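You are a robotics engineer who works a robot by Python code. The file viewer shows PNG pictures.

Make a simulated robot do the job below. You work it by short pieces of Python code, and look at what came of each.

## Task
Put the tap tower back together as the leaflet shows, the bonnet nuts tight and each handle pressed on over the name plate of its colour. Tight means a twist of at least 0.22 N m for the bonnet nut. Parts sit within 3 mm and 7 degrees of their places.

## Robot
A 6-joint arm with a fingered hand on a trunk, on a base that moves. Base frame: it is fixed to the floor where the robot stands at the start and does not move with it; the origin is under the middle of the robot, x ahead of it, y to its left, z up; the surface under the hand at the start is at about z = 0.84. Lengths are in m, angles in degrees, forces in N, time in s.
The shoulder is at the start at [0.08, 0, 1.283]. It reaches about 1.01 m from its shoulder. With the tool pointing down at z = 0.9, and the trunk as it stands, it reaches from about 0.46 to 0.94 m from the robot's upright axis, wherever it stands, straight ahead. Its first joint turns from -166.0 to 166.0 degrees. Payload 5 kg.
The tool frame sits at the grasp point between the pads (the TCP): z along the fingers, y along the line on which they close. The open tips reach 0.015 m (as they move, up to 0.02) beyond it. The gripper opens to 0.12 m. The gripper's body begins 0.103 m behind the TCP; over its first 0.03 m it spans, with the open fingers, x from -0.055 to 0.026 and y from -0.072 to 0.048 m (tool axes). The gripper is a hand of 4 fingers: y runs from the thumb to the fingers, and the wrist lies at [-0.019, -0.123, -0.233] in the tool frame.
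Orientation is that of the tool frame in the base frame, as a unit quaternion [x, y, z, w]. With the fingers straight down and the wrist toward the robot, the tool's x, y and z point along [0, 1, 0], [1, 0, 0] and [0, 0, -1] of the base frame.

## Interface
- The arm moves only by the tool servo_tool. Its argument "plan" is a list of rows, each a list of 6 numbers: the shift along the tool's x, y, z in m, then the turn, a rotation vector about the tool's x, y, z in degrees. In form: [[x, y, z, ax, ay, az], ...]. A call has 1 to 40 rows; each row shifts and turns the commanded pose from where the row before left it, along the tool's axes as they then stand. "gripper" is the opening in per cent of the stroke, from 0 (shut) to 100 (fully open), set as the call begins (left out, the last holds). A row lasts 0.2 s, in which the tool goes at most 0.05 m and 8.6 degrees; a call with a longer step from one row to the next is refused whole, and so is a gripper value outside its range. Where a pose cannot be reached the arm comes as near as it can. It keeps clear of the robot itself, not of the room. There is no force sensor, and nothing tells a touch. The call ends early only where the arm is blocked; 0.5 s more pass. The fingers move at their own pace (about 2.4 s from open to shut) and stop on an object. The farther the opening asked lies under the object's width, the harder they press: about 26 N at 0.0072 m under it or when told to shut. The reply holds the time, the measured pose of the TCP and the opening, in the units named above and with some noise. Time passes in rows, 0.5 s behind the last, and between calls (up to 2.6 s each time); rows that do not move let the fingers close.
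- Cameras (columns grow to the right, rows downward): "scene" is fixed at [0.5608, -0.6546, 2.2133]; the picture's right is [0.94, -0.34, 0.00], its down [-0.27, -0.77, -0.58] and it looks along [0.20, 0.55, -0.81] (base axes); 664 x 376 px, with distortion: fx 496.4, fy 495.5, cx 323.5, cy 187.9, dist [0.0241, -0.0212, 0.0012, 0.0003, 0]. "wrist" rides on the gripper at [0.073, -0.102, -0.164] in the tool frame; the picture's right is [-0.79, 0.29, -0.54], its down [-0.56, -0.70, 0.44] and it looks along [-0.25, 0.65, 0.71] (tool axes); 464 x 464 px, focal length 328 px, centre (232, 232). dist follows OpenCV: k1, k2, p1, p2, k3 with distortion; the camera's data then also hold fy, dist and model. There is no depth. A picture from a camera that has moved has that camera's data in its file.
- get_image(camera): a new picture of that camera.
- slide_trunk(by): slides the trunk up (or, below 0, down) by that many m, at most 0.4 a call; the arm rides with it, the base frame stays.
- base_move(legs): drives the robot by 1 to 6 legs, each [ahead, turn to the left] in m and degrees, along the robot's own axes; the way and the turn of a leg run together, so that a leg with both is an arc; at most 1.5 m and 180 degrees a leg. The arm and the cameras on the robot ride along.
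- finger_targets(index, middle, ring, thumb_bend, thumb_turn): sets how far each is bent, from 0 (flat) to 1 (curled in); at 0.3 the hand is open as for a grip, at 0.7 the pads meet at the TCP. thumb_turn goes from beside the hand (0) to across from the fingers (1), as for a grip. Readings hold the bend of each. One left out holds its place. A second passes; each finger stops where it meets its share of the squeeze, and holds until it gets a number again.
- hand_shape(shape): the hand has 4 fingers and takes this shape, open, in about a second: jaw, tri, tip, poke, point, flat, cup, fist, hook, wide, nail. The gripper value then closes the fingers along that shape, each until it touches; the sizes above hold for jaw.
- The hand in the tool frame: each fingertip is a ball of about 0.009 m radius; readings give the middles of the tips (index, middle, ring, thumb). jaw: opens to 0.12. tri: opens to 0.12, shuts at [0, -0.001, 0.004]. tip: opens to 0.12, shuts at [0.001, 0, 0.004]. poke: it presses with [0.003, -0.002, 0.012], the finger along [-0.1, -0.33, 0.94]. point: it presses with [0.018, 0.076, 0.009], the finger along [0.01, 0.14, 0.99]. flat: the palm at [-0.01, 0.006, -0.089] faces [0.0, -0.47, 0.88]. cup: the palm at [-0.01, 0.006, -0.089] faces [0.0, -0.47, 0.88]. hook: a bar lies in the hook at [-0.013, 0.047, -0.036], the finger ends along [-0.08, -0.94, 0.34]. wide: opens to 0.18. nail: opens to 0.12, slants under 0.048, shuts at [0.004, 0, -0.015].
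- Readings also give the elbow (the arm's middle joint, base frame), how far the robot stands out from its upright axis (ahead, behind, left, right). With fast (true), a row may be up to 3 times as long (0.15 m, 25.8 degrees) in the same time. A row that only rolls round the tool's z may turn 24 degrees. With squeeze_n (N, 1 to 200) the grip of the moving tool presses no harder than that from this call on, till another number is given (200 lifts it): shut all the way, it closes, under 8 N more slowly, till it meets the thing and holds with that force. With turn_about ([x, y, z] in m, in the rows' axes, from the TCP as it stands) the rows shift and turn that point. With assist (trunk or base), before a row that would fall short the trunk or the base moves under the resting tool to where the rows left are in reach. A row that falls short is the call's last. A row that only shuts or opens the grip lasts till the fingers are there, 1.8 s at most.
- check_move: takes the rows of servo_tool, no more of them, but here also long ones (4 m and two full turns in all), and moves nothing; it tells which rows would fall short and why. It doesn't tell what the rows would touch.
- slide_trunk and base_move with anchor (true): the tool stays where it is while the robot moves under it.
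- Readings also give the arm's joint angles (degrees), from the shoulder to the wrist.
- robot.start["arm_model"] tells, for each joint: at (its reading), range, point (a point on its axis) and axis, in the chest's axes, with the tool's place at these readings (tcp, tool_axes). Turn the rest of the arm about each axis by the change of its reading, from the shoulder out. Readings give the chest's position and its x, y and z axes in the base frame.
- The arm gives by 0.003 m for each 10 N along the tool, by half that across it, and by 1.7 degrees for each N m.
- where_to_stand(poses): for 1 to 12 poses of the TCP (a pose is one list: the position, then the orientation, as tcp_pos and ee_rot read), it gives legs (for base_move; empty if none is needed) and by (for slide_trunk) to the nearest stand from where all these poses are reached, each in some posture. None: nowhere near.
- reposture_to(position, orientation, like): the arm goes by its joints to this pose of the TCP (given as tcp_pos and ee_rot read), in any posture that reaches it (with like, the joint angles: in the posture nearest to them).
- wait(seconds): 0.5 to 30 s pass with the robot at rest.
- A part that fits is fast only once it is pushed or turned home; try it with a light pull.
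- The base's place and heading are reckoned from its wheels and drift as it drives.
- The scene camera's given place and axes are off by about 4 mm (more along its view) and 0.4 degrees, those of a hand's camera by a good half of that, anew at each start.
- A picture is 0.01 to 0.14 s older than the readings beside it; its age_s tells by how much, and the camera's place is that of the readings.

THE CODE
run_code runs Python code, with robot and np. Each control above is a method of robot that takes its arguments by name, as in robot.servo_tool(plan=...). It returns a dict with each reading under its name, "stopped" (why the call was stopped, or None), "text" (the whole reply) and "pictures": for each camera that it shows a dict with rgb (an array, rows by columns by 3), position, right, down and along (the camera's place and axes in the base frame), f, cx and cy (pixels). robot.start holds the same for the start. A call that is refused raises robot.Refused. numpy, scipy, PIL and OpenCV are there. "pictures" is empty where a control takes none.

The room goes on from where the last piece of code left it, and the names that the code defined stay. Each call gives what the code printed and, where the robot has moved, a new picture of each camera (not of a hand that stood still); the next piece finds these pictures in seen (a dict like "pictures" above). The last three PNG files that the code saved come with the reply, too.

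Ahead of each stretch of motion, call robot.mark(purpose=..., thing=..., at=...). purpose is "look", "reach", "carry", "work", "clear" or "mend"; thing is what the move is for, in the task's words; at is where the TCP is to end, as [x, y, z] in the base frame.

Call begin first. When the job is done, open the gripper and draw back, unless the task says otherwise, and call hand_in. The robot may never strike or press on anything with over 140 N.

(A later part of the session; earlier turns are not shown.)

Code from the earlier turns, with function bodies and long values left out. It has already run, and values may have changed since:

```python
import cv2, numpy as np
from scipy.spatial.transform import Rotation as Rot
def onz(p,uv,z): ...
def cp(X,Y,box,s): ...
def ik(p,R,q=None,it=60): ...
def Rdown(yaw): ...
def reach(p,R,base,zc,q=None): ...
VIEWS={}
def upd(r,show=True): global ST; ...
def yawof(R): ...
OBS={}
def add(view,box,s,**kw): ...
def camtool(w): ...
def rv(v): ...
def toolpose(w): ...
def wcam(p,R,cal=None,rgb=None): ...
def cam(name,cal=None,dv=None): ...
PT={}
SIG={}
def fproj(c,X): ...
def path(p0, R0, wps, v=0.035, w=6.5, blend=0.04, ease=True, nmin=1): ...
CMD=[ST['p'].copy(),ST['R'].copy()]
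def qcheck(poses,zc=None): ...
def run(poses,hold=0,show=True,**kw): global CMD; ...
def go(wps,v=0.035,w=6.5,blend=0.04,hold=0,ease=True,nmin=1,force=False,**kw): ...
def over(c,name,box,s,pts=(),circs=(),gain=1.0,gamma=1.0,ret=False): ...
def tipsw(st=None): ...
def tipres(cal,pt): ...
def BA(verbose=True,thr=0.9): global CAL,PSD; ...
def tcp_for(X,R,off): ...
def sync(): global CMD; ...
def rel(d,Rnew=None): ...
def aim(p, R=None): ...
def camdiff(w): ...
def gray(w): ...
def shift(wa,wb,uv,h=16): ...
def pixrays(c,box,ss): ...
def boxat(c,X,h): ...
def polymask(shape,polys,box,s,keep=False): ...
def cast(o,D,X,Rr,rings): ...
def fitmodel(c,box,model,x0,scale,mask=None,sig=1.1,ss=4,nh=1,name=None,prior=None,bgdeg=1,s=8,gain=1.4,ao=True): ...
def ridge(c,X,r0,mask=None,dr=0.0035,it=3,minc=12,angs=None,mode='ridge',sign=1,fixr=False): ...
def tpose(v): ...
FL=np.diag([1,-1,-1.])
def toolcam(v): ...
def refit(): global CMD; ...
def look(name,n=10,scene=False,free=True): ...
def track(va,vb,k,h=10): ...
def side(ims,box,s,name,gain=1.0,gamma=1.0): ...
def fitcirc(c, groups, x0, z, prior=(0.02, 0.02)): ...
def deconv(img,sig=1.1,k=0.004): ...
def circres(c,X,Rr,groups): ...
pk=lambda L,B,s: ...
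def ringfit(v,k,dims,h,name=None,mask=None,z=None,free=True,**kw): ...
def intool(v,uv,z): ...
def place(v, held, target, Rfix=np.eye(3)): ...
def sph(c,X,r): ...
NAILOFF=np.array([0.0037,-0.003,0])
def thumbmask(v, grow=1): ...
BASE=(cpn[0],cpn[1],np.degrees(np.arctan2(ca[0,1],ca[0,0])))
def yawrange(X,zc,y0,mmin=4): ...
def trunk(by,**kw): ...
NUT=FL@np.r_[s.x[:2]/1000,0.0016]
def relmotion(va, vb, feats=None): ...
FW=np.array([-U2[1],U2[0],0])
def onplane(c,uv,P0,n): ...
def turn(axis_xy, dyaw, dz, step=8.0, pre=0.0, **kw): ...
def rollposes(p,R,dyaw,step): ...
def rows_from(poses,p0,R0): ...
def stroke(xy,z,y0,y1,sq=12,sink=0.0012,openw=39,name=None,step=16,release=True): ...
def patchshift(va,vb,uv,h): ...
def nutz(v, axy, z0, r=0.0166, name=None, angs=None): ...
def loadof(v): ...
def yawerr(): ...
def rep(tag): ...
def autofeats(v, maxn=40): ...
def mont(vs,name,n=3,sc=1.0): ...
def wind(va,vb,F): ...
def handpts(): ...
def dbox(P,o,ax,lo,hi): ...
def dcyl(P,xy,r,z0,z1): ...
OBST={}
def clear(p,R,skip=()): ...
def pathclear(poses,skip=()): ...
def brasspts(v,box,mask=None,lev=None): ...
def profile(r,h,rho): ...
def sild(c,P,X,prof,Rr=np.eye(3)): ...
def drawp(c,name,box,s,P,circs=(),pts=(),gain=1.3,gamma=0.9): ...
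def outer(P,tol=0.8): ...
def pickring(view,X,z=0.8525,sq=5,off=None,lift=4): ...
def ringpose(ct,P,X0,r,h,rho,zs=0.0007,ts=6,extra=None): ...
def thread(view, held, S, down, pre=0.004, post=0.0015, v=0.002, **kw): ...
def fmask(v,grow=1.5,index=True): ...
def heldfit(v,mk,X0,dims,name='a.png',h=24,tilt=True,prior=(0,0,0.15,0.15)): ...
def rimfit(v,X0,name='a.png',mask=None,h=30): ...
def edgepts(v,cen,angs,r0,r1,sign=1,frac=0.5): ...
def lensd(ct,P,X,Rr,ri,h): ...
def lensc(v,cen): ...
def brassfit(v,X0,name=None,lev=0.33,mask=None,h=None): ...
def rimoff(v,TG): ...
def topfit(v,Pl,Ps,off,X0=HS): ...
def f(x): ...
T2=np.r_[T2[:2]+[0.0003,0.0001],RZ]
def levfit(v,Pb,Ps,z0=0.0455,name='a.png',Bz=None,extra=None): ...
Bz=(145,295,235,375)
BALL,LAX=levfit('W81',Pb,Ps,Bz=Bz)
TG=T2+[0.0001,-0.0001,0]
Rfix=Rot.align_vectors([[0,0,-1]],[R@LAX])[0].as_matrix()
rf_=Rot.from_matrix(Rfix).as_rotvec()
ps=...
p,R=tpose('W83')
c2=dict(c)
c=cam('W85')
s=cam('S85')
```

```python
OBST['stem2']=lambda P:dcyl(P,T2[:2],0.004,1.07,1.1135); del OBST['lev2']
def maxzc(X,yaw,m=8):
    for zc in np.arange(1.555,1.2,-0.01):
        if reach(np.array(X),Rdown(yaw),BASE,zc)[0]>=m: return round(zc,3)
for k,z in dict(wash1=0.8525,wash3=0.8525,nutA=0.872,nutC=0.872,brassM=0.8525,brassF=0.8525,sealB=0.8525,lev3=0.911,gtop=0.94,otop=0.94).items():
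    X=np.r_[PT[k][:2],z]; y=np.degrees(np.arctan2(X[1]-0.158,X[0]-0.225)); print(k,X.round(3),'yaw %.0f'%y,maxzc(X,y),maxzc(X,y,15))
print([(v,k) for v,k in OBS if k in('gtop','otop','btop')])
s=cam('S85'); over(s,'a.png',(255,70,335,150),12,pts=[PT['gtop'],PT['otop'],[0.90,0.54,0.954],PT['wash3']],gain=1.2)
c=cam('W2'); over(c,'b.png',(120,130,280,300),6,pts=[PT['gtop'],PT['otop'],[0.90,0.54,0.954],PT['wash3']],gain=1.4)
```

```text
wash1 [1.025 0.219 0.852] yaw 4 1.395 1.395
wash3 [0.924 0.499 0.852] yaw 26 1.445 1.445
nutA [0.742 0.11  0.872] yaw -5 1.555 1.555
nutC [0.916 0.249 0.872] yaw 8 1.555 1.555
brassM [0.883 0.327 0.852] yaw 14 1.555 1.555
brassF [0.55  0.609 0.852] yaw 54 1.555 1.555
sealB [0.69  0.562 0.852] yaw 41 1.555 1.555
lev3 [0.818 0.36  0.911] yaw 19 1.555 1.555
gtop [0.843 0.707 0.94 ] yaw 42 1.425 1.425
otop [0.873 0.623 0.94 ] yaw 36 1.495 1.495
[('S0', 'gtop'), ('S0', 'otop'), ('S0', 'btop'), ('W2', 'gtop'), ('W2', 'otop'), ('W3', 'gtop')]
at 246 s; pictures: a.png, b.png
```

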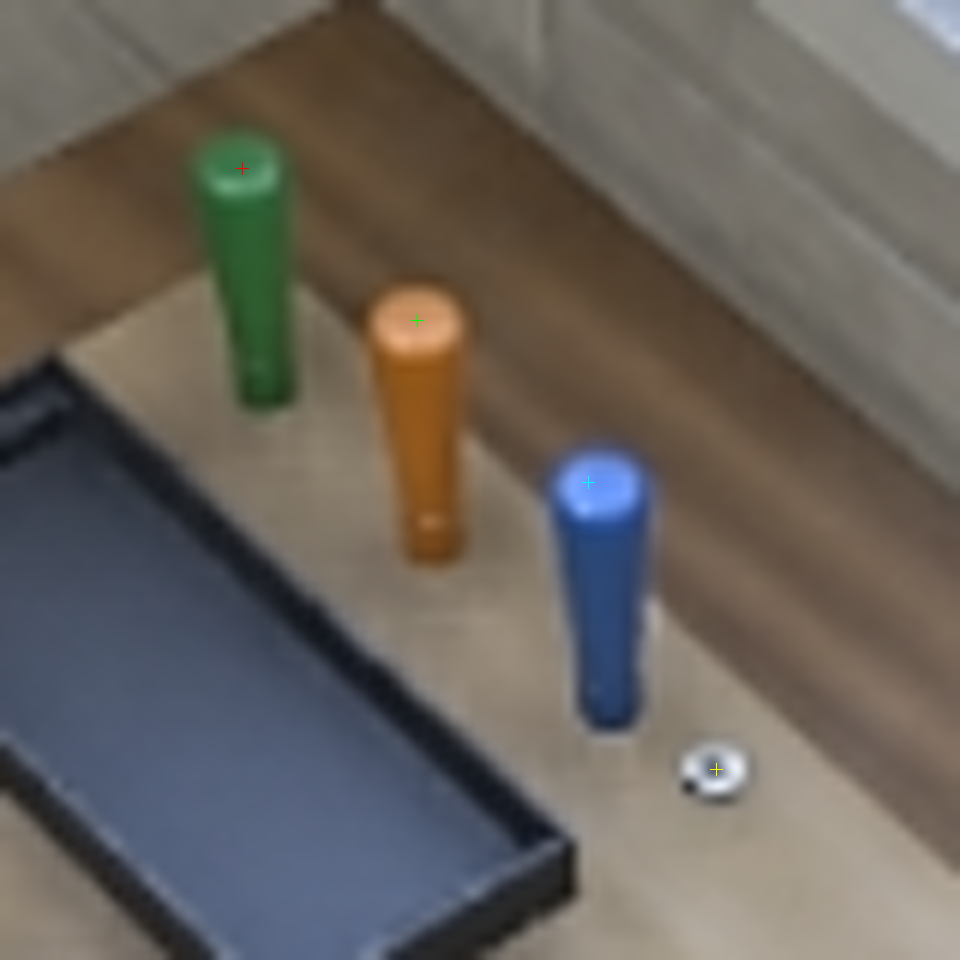

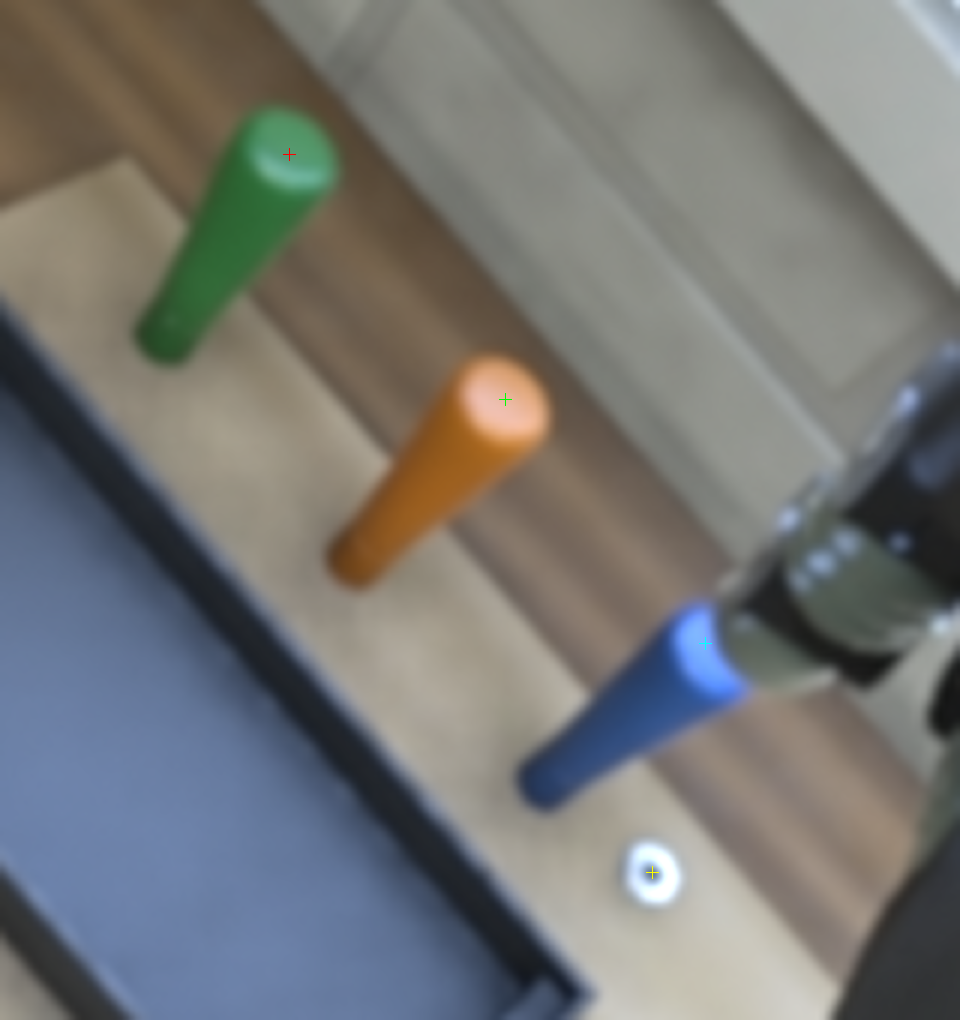

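```python
add('S85',(255,70,335,150),12,btop=(601,486)); add('W2',(120,130,280,300),6,btop=(720,650)); SIG[('W2','btop')]=1.5
c=cam('W64'); print('peg',onz(c,cp(610,163,(0,60,200,320),5),0.860),'corner',onz(c,cp(902,105,(0,60,200,320),5),0.8565),onz(c,cp(615,2,(0,60,200,320),5),0.8565))
R=Rdown(8); DZ=0.205; ph=tcp_for(np.r_[PT['wash1'][:2],0.878+DZ],R,NAILOFF)
wps=[(np.array([0.86,0.10,1.16]),Rdown(-5)),(ph+[-0.03,0,0.02],Rdown(6)),(ph,R)]
ps=path(*CMD,wps,0.04,6.5,0.08); print([float(clear(*a)[1]) for a in ps],[clear(ph-[0,0,d],R) for d in (0.05,0.1,0.15,0.2)],qcheck(ps)[0]); assert pathclear(ps)[1]>0.02
robot.mark(purpose='reach',thing='white washer',at=[float(ph[0]),float(ph[1]),0.853])
go(wps,v=0.04,blend=0.08)
trunk(-DZ)
look('86',n=12)
X,d,e=ringfit('W86',PT['wash1'],(0.0091,0.0043,0.0045),24,'a.png',mask=fmask('W86')); print(X,d,e,tpose('W86')[1].T@(X-tpose('W86')[0]))
```

```text
peg [[1.0044 0.235  0.86  ]] corner [[1.0647 0.194  0.8565]] [[1.0465 0.2442 0.8565]]
[0.037, 0.046, 0.045, 0.056, 0.081, 0.085, 0.09, 0.103, 0.086, 0.057, 0.043, 0.051, 0.055, 0.056] [('leaf', np.float64(0.046)), ('leaf', np.float64(0.038)), ('leaf', np.float64(0.041)), ('leaf', np.float64(0.046))] [22 22 22 22 23 23 25 28 32 37 42 48 46 40]
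t 250.0 stop None tcp [1.0291 0.2153 1.0841] yaw 8.0 z [-0.0002  0.0028 -1.    ] w 0.0283 q [37.2, 52.2, 0.0, 41.1, 4.6, -56.6, -7.5] zc 1.5547
  rows 14 meas-cmd mm [ 0.4 -0.6  1.1] deg [ 0.16  0.01 -0.05] tips [0.0042, 0.0236, -0.0145] [0.0035, -0.0249, -0.0154]
t 252.9 stop None tcp [1.03   0.2156 0.8789] yaw 8.0 z [-0.0002  0.0028 -1.    ] w 0.0283 q [37.3, 52.1, 0.0, 41.3, 4.6, -56.7, -7.6] zc 1.3504
  meas-cmd [ 1.3 -0.3  0.2]
  look 86 fused-cmd [ 0.6 -0.2 -0.3] cam-tcp [ 0.1 -0.3 -1.7]
[1.0247 0.2208 0.861 ] [0.009  0.0044 0.0047] 4.4696917505363105 [ 0.0057 -0.004   0.0174]
at 253 s; pictures: scene, wrist, a.png
```

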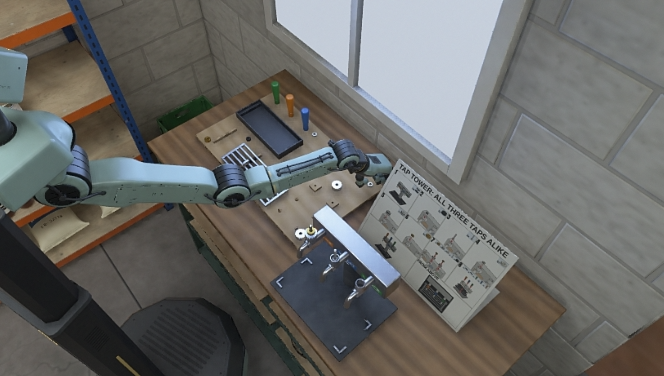

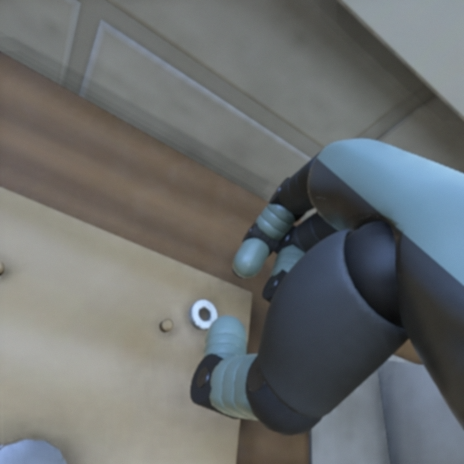

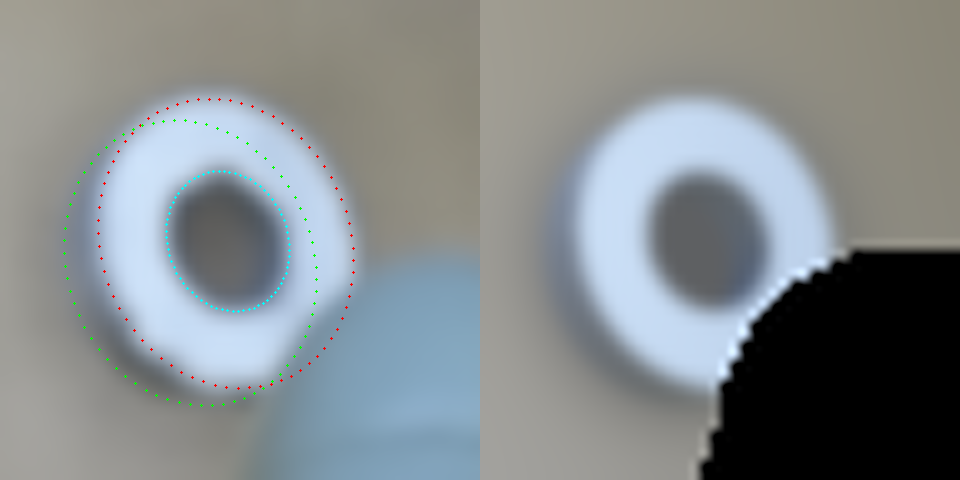

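```python
pickring('W86',X,z=0.852,off=np.array([0.0035,-0.003,0]))
look('87',n=12)
over(cam('W87'),'c.png',(180,220,320,380),5,gain=1.1)
mk87=fmask('W87',grow=1.0)
print(heldfit('W87',mk87,[0.004,-0.003,-0.0085],(0.009,0.0044,0.0046)))
```

```text
t 255.1 stop None tcp [1.0274 0.2173 0.8512] yaw 8.0 z [-0.0002  0.0028 -1.    ] w 0.0283 q [37.1, 52.3, 0.0, 36.3, 4.8, -52.0, -7.8] zc 1.3504
  rows 6 meas-cmd mm [-0.2 -0.6 -1.1] deg [ 0.16  0.02 -0.04] tips [0.0042, 0.0236, -0.0145] [0.0035, -0.0249, -0.0154]
t 256.8 stop None tcp [1.0285 0.2175 0.8531] yaw 8.0 z [-0.0002  0.0028 -1.    ] w 0.0082 q [37.1, 52.4, 0.0, 36.3, 4.8, -52.0, -7.8] zc 1.3504
  rows 1 meas-cmd mm [ 0.9 -0.4  0.8] deg [ 0.16  0.02 -0.04] tips [0.0052, 0.012, -0.0138] [0.003, -0.0189, -0.0164]
t 258.2 stop None tcp [1.0275 0.2174 0.8847] yaw 8.0 z [-0.0002  0.0028 -1.    ] w 0.0076 q [37.1, 51.2, 0.0, 44.2, 4.4, -58.6, -7.2] zc 1.3504
  rows 5 meas-cmd mm [-0.1 -0.5  0.4] deg [ 0.16  0.02 -0.04] tips [0.0051, 0.011, -0.0138] [0.003, -0.0189, -0.0164]
tips apart 30.1
  look 87 fused-cmd [-0.5 -0.1  0.4] cam-tcp [-1.9  0.8  0.7]
(array([ 0.0037, -0.0043, -0.0085]), array([ 0.1972,  0.1757, -0.9645]), array([10.1883, 11.4328]), 10.175057000365847)
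at 258 s; pictures: scene, wrist, c.png, a.png
```

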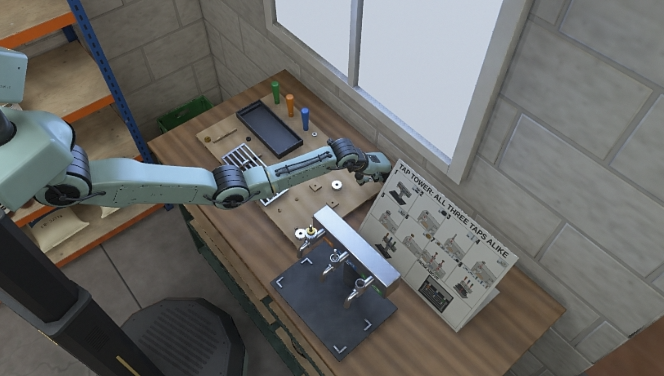

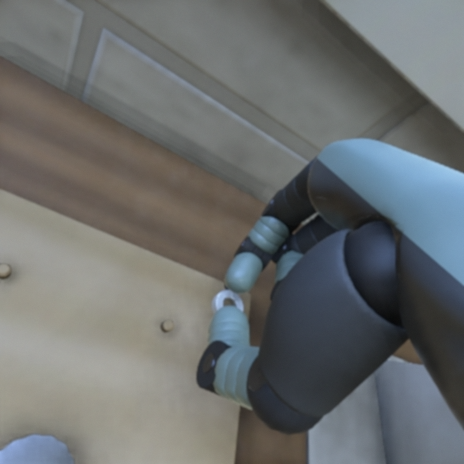

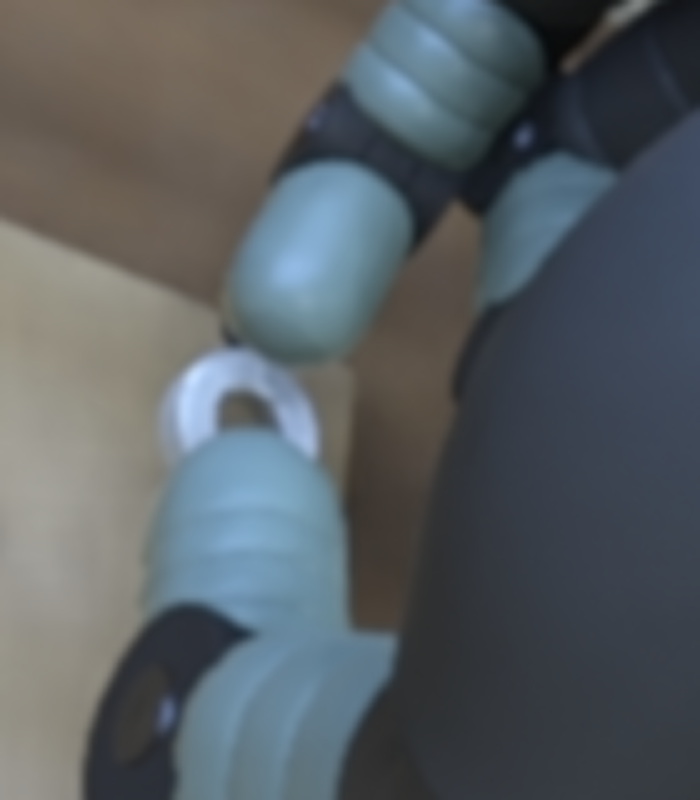

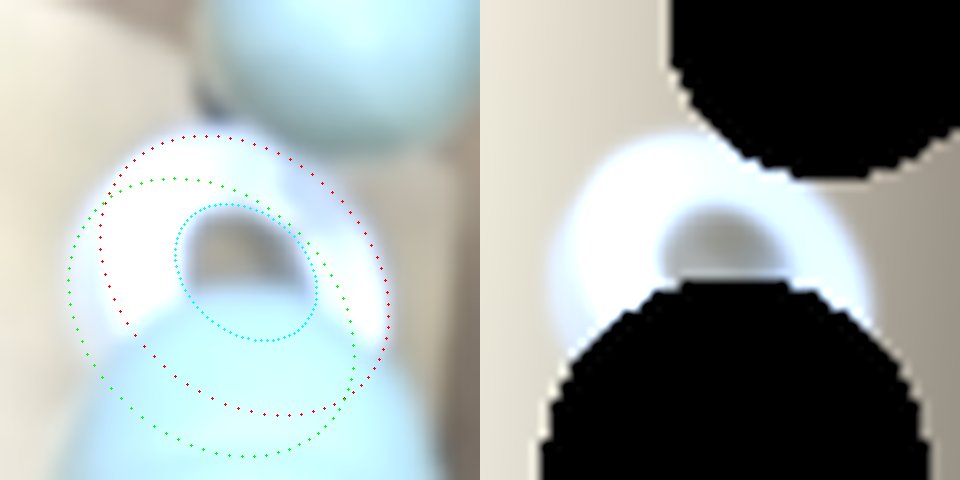

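```python
HW=np.array([0.004,-0.0035,-0.0085]); HWb=HW+[0,0,0.0046]
ST2=T2+[0,0,0.039]; R=Rdown(-20); ph=tcp_for(ST2+[0,0,0.018],R,HWb)
robot.mark(purpose='carry',thing='white washer',at=[float(ph[0]),float(ph[1]),1.074])
trunk(0.204)
wps=[(np.array([0.90,0.13,1.165]),Rdown(-3)),(ph+[0.015,0.025,0.028],R),(ph,R)]
ps=path(*CMD,wps,0.035,6.5,0.07); print([float(clear(*a)[1]) for a in ps]); assert pathclear(ps,('stem2',))[1]>0.02
go(wps,v=0.035,blend=0.07)
look('88',n=16)
c=cam('W88'); p,R=tpose('W88'); c2=dict(c); c2['rgb']=np.clip(deconv(c['rgb'],k=0.01),0,255); Bz=(160,270,260,360)
over(c2,'a.png',Bz,11,pts=[ST2],circs=[(T2,0.0129),(p+R@HW,0.009),(p+R@HW,0.0044),(p+R@HWb,0.009),(p+R@HWb,0.0044)],gain=1.0,gamma=1)
side([deconv(VIEWS[v]['rgb'],k=0.01).clip(0,255) for v in ['W40','W87','W88']],(200,275,256,325),9,'c.png',gain=1.1)
```

```text
t 261.4 stop None tcp [1.0268 0.2165 1.0875] yaw 8.0 z [-0.0002  0.0028 -1.    ] w 0.0075 q [37.1, 51.3, 0.0, 43.8, 4.4, -58.5, -7.2] zc 1.5536
  meas-cmd [-0.7 -1.4 -0. ]
[0.051, 0.038, 0.032, 0.048, 0.074, 0.097, 0.109, 0.097, 0.09, 0.088, 0.068, 0.054, 0.053, 0.035, 0.021, 0.017]
t 265.0 stop None tcp [ 0.7737 -0.1117  1.1275] yaw -20.0 z [ 0.0005  0.0028 -1.    ] w 0.0071 q [68.9, 22.9, 0.0, 102.8, 6.1, -89.2, -7.9] zc 1.5536
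  rows 16 meas-cmd mm [-1.8 -0.3  0.2] deg [ 0.16 -0.03  0.05] tips [0.0042, 0.0114, -0.0132] [0.0029, -0.0172, -0.0169]
  look 88 fused-cmd [-0.7 -0.2 -0. ] cam-tcp [ 0.7 -0.2 -0.6]
at 265 s; pictures: scene, wrist, a.png, c.png
```

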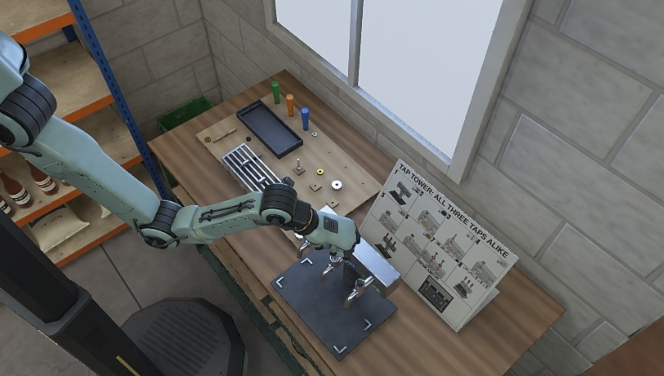

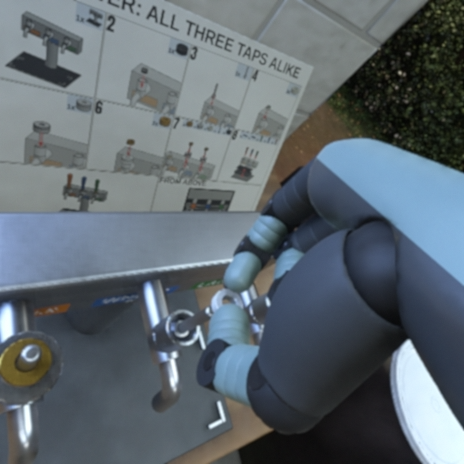

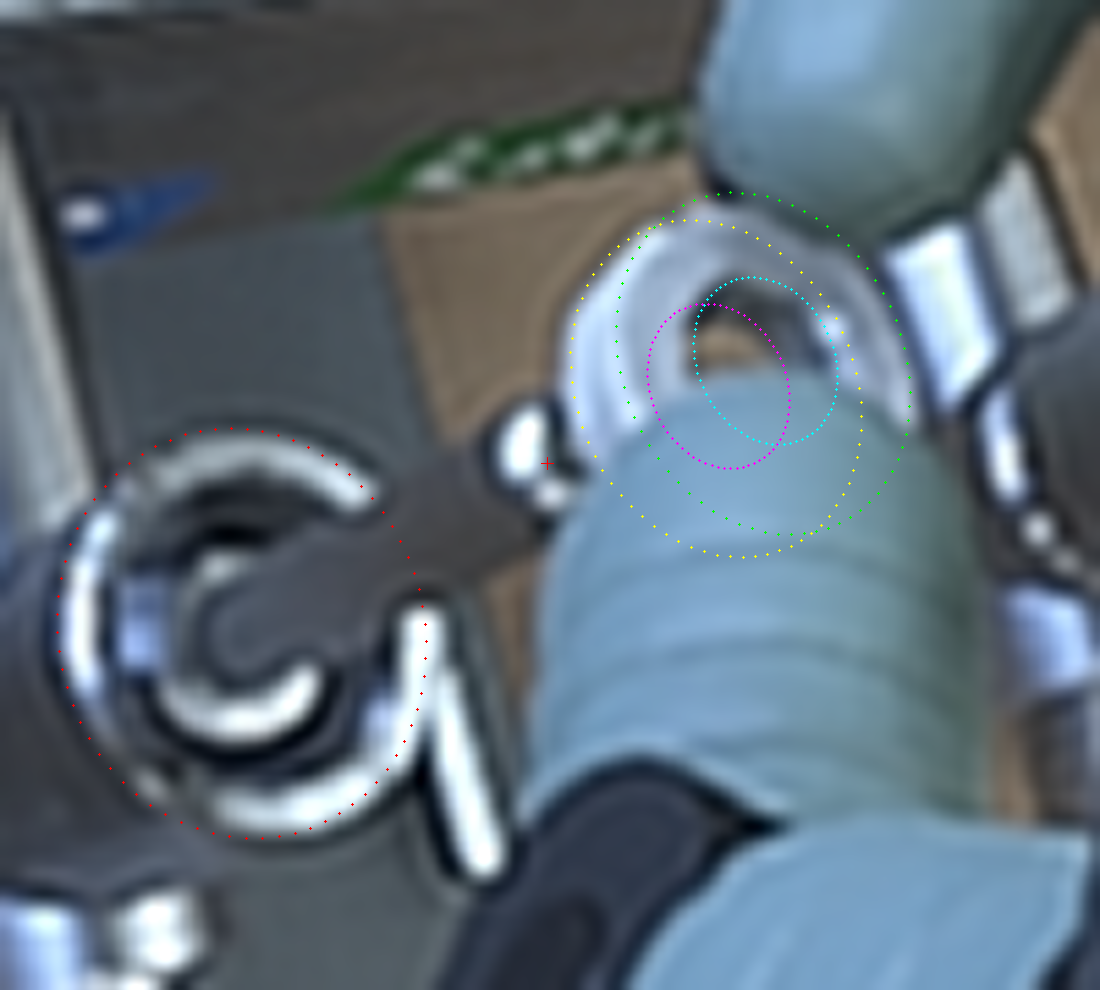

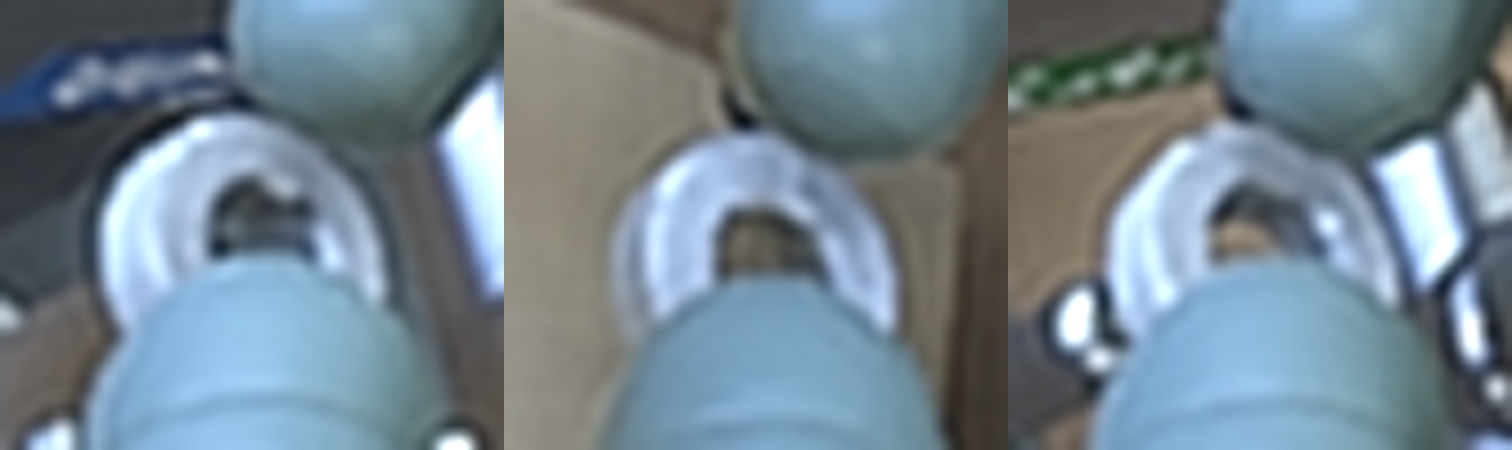

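```python
S=onz(cam('W88'),cp(550,453,Bz,11),ST2[2])[0]; print((1000*(S-ST2)).round(2))
HWb=intool('W88',fproj(toolcam('W88'),FL@HWb)[0]+[-0.4,0.2],HWb[2]); print(HWb)
thread('W88',HWb,S,0.008)
look('89',n=8,free=False)
c=cam('W89'); p,R=tpose('W89'); c2=dict(c); c2['rgb']=np.clip(deconv(c['rgb'],k=0.01),0,255)
over(c2,'a.png',Bz,11,pts=[S],circs=[(T2,0.0129),(p+R@(HWb-[0,0,0.0046]),0.009),(p+R@HWb,0.009)],gain=1.0,gamma=1)
```

```text
[ 0.6  -0.14  0.  ]
[ 0.0042 -0.0038 -0.0039]
t 267.6 stop None tcp [ 0.775  -0.1118  1.1013] yaw -20.0 z [ 0.0005  0.0028 -1.    ] w 0.0076 q [68.9, 21.5, 0.0, 100.4, 6.0, -85.3, -8.3] zc 1.5534
  rows 11 meas-cmd mm [-1.9 -0.3 -0. ] deg [ 0.16 -0.02 -0.04] tips [0.0051, 0.0123, -0.0136] [0.0031, -0.0184, -0.0158]
  look 89 fused-cmd [-1.6 -0.9 -0.4] cam-tcp [ 0.6 -1.2 -0.7]
at 268 s; pictures: scene, wrist, a.png
```

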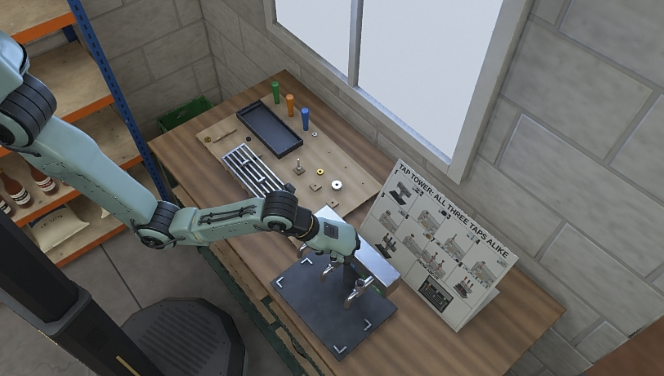

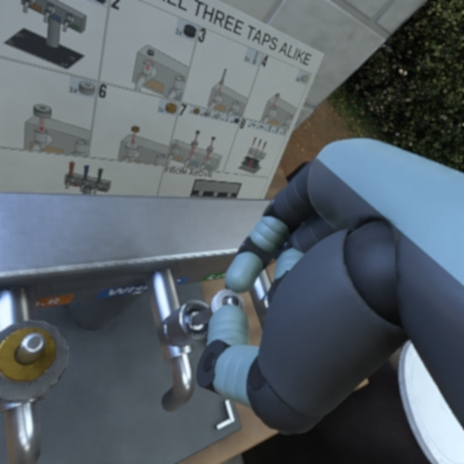

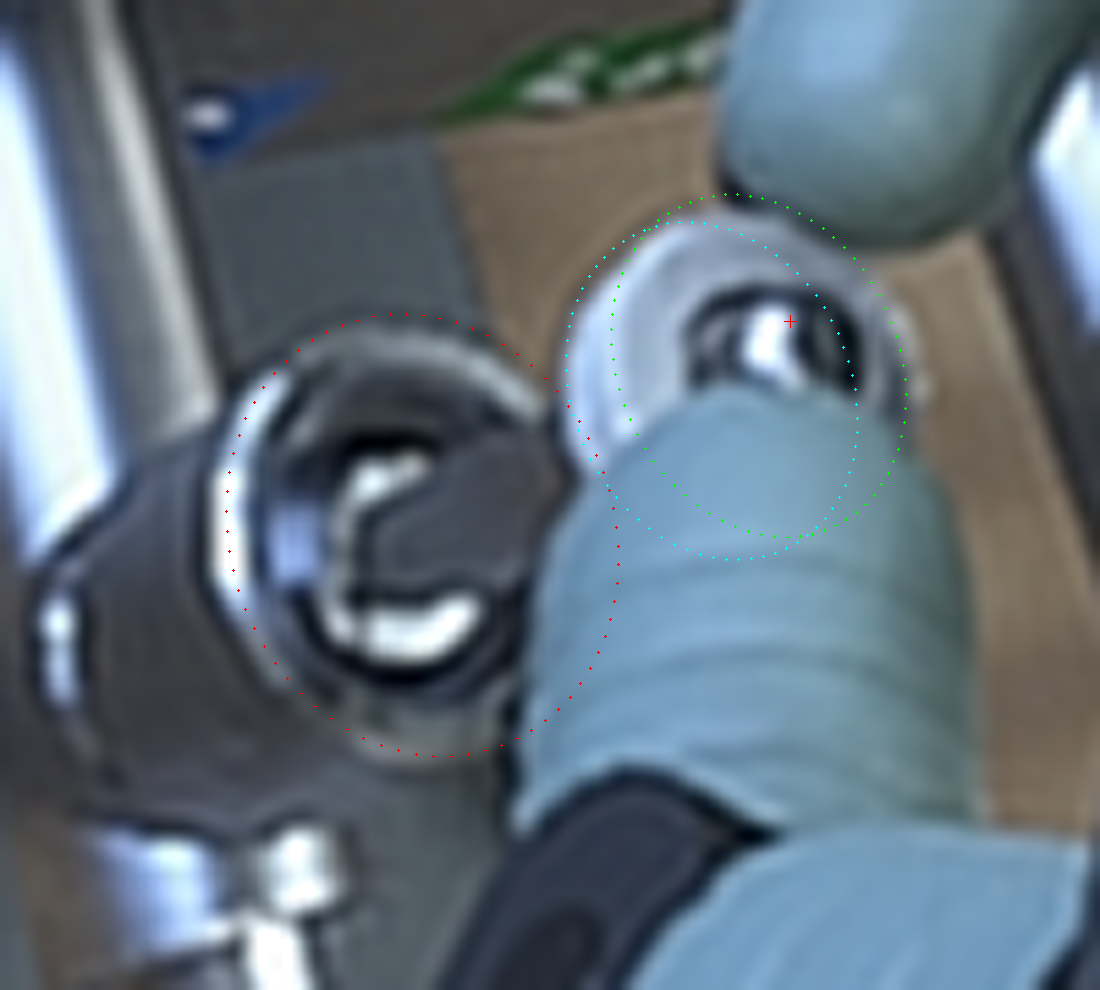

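```python
p0=CMD[0].copy()+[-0.0003,0,0]
go([(np.r_[p0[:2],1.0725],CMD[1])],v=0.005)
robot.mark(purpose='clear',thing='white washer',at=[float(CMD[0][0]),float(CMD[0][1]),1.15])
run([],hold=3,gripper=22)
look('90',n=8,free=False)
go([(np.r_[CMD[0][:2],1.15],CMD[1])],v=0.025,squeeze_n=200)
look('91',n=16,scene=True)
c=cam('W91'); over(c,'a.png',(135,280,245,390),9,pts=[ST2],circs=[(T2,0.0129),(T2+[0,0,0.001],0.009)],gain=1.1)
side([VIEWS[v]['rgb'] for v in ['W42','W90']],(180,260,280,360),6,'b.png',gain=1.2)
side([VIEWS[v]['rgb'] for v in ['W43','W91']],(140,300,220,380),8,'c.png',gain=1.0)
```

```text
t 269.6 stop None tcp [ 0.7759 -0.1117  1.0739] yaw -20.0 z [ 0.0005  0.0028 -1.    ] w 0.0077 q [68.8, 19.9, 0.0, 97.7, 6.0, -81.0, -8.7] zc 1.5534
  rows 8 meas-cmd mm [-0.7 -0.2  1.4] deg [ 0.16 -0.02 -0.04] tips [0.0042, 0.0112, -0.0136] [0.0031, -0.0184, -0.0158]
t 271.1 stop None tcp [ 0.776  -0.1119  1.0737] yaw -20.0 z [ 0.0005  0.0028 -1.    ] w 0.0269 q [68.8, 19.9, 0.0, 97.6, 6.0, -81.0, -8.7] zc 1.5534
  rows 3 meas-cmd mm [-0.6 -0.4  1.2] deg [ 0.16 -0.02 -0.04] tips [0.0045, 0.0232, -0.0151] [0.0028, -0.0233, -0.0156]
  look 90 fused-cmd [-0.2 -0.1  1. ] cam-tcp [ 0.8  0.6 -0.3]
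t 272.6 stop None tcp [ 0.7752 -0.113   1.1512] yaw -20.0 z [ 0.0016  0.0011 -1.    ] w 0.0269 q [68.9, 24.8, 0.0, 104.3, 6.0, -92.3, -7.5] zc 1.5534
  rows 6 meas-cmd mm [-1.4 -1.5  1.2] deg [ 0.06 -0.09 -0.04] tips [0.0045, 0.0232, -0.0151] [0.0028, -0.0233, -0.0156]
  look 91 fused-cmd [-0.6 -0.7  0.5] cam-tcp [ 0.5  0.1 -0.5]
at 273 s; pictures: scene, wrist, a.png, b.png, c.png
```

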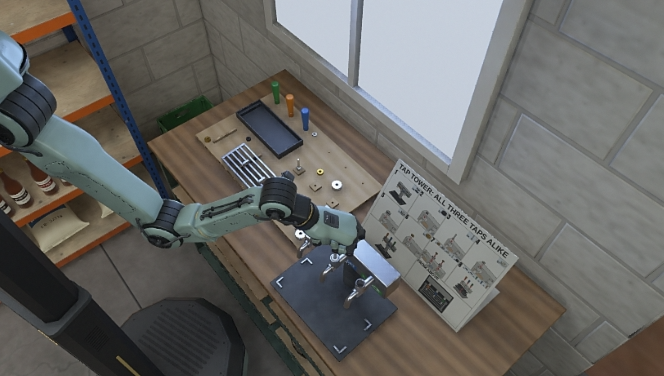

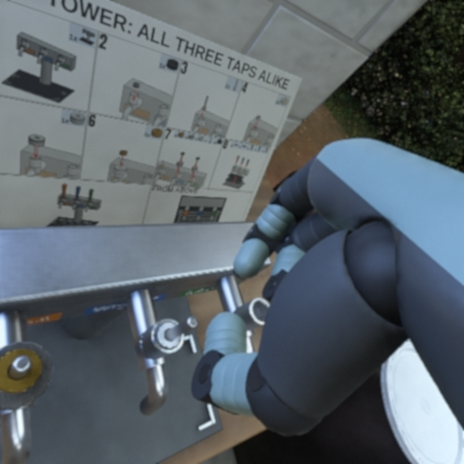

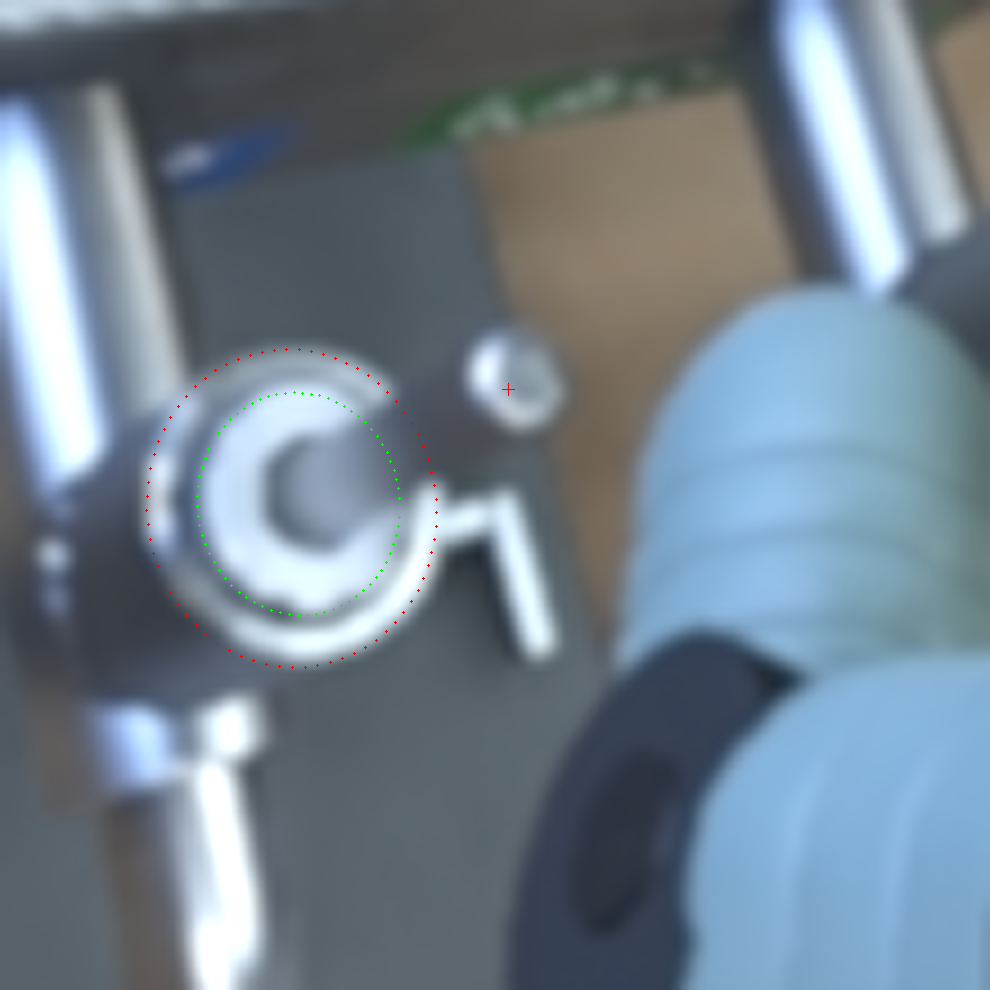

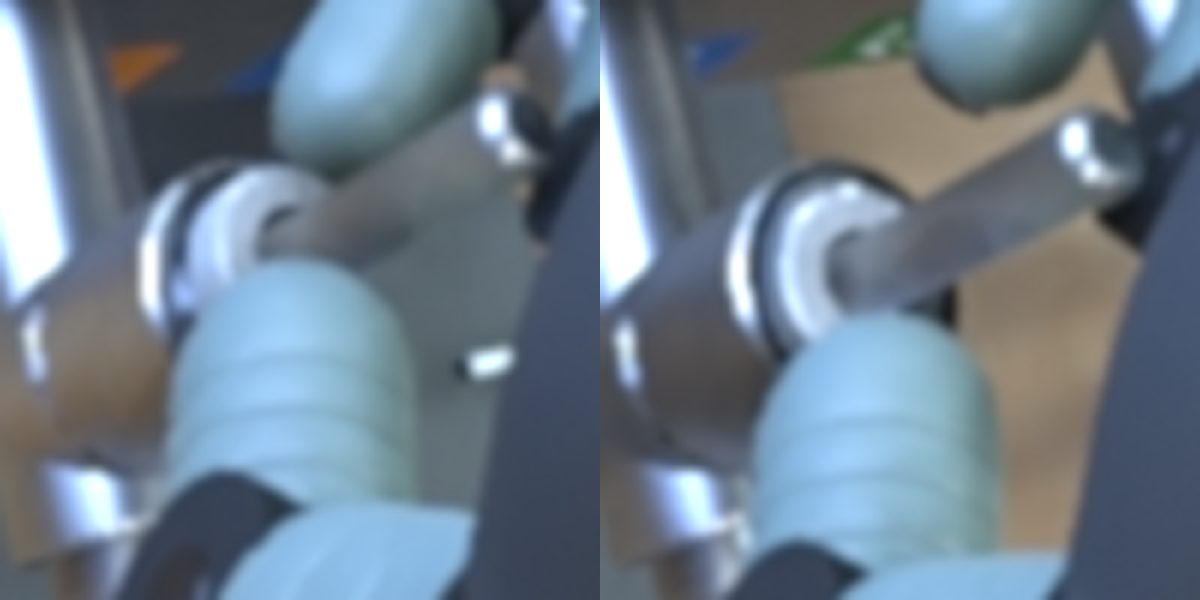

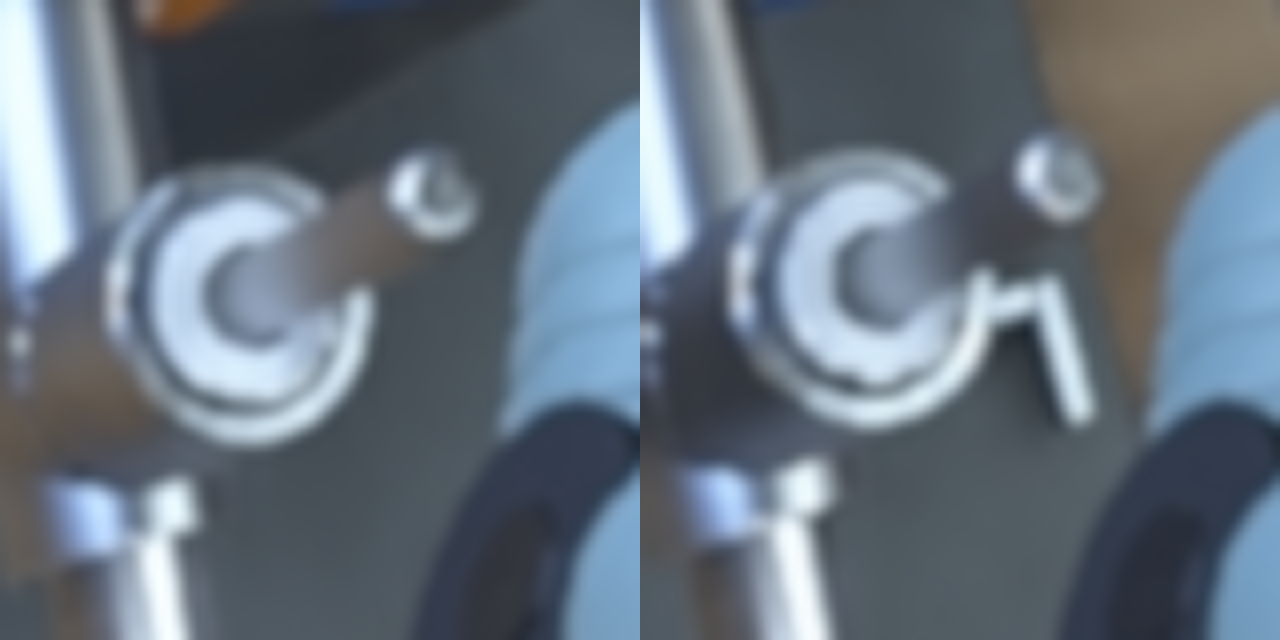

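```python
print(VIEWS['W44']['st']['fingertips'],VIEWS['W46']['st']['fingertips'],NUT)
print([(v,VIEWS[v]['cmd'][0].round(4),round(yawof(VIEWS[v]['cmd'][1]))) for v in ['W44','W45','W46','W47','W48','W49','W50','W51','W52','W53']])
peg=onz(cam('W48'),cp(236,1028,(0,0,260,340),4),0.860)[0]; peg0=onz(cam('W0'),cp(303,692,(0,0,200,180),6),0.860)[0]; print(peg,peg0,PT['nutA'])
for y in (20,10,0,-10,-20,-30,-40):
    R=Rdown(y); p=np.r_[PT['nutA'][:2],0.872]; print(y,[clear(p+[0,0,d],R) for d in (0,0.04,0.08,0.12,0.16)],(R.T@(peg-p)).round(3),reach(p,R,BASE,1.554)[0].round())
print(yawrange(np.r_[T2[:2],1.14],1.554,-25),yawrange(np.r_[T2[:2],1.12],1.554,-25),yawrange(np.r_[T2[:2],1.085],1.554,-25))
```

```text
[[0.0113, 0.0336, 0.0045], [-0.011, 0.0332, 0.0035], [-0.0331, -0.0086, -0.0646], [-0.0001, -0.0345, 0.0036]] [[0.0109, 0.0203, 0.0048], [-0.011, 0.0234, 0.0033], [-0.033, -0.0082, -0.0682], [0.0008, -0.0238, 0.0035]] [-0.0007 -0.0014 -0.0016]
[('W44', array([0.7956, 0.1995, 0.905 ]), 2), ('W45', array([0.7946, 0.1991, 0.8723]), 2), ('W46', array([0.7946, 0.1991, 0.8723]), 2), ('W47', array([0.7947, 0.1991, 0.9022]), 2), ('W48', array([ 0.7382, -0.0161,  1.1396]), 38), ('W49', array([ 0.7385, -0.0161,  1.0906]), 38), ('W50', array([ 0.7385, -0.0161,  1.0846]), 38), ('W51', array([ 0.7394, -0.0173,  1.0816]), -17), ('W52', array([ 0.7387, -0.0189,  1.0816]), -87), ('W53', array([ 0.7387, -0.019 ,  1.0816]), -87)]
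[0.7374 0.1386 0.86  ] [0.7359 0.1389 0.86  ] [0.742  0.11   0.8724]
20 [('head', np.float64(0.005)), ('head', np.float64(0.005)), ('head', np.float64(0.005)), ('head', np.float64(0.018)), ('head', np.float64(0.02))] [0.028 0.005 0.012] 56.0
10 [('head', np.float64(0.001)), ('head', np.float64(0.001)), ('head', np.float64(0.001)), ('head', np.float64(0.012)), ('head', np.float64(0.012))] [0.029 0.    0.012] 60.0
0 [('head', np.float64(-0.002)), ('head', np.float64(-0.002)), ('head', np.float64(-0.002)), ('head', np.float64(0.006)), ('head', np.float64(0.005))] [ 0.029 -0.005  0.012] 61.0
-10 [('head', np.float64(-0.003)), ('head', np.float64(-0.003)), ('head', np.float64(-0.003)), ('head', np.float64(0.001)), ('head', np.float64(0.0))] [ 0.027 -0.009  0.012] 60.0
-20 [('head', np.float64(-0.002)), ('head', np.float64(-0.002)), ('head', np.float64(-0.002)), ('head', np.float64(-0.003)), ('head', np.float64(-0.003))] [ 0.025 -0.014  0.012] 60.0
-30 [('head', np.float64(0.002)), ('head', np.float64(0.002)), ('head', np.float64(-0.002)), ('head', np.float64(-0.004)), ('head', np.float64(-0.005))] [ 0.022 -0.018  0.012] 58.0
-40 [('head', np.float64(0.009)), ('head', np.float64(0.009)), ('head', np.float64(0.002)), ('head', np.float64(-0.002)), ('head', np.float64(-0.002))] [ 0.019 -0.022  0.012] 53.0
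[55, -95] [60, -100] [75, -110]
at 273 s; pictures: none, as the robot has not moved
```

```python
RN=Rdown(22)@rv([0,np.radians(-3.5),0]); pn=np.r_[PT['nutA'][:2],0.872]; side_=np.array([-0.355,0.935,0])
ph=pn+[0,0,0.033]+0.002*side_
wps=[(np.r_[pn[:2],1.16]+0.02*side_-0.01*FW,RN),(np.r_[pn[:2],0.97]+0.016*side_,RN),(ph,RN)]
ps=path(*CMD,wps,0.038,6.5,0.05); print([float(clear(*a)[1]) for a in ps],clear(pn,RN),qcheck(ps)[0]); assert pathclear(ps)[1]>0.012
robot.mark(purpose='reach',thing='bonnet nut',at=[float(pn[0]),float(pn[1]),0.872])
upd(robot.hand_shape(shape='tri'))
go(wps,v=0.038,blend=0.05,gripper=40)
look('92',n=12,scene=True)
c=cam('W92'); over(c,'a.png',(140,250,280,390),7,pts=[PT['nutA']],circs=[(PT['nutA'],0.0166),(PT['nutA'],0.005)],gain=1.1)
s=cam('S92'); over(s,'b.png',(270,170,370,260),9,gain=1.2)
```

```text
[0.035, 0.04, 0.033, 0.034, 0.052, 0.075, 0.086, 0.083, 0.066, 0.045, 0.04, 0.039, 0.03, 0.022, 0.017, 0.015] ('head', np.float64(0.015)) [22 21 19 17 16 14 13 14 18 24 30 36 41 47 50 52]
t 273.5 stop None tcp [ 0.7765 -0.1124  1.1506] yaw -20.0 z [ 0.0005  0.0028 -1.    ] w 0.1156 q [68.9, 24.8, 0.0, 104.2, 6.0, -92.3, -7.6] zc 1.5534
t 277.2 stop None tcp [0.7411 0.1115 0.9041] yaw 22.1 z [ 0.0186 -0.0583 -0.9981] w 0.0458 q [52.4, 5.1, 0.0, 89.4, 20.1, -63.1, -40.8] zc 1.5534
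  rows 16 meas-cmd mm [-0.2 -0.4 -0.9] deg [-0.1   0.25  0.1 ] tips [0.0111, 0.0328, 0.0057] [0.0004, -0.034, 0.0033]
  look 92 fused-cmd [-0.1  0.1 -0.1] cam-tcp [-0.1  1.1  1.2]
at 277 s; pictures: scene, wrist, a.png, b.png
```

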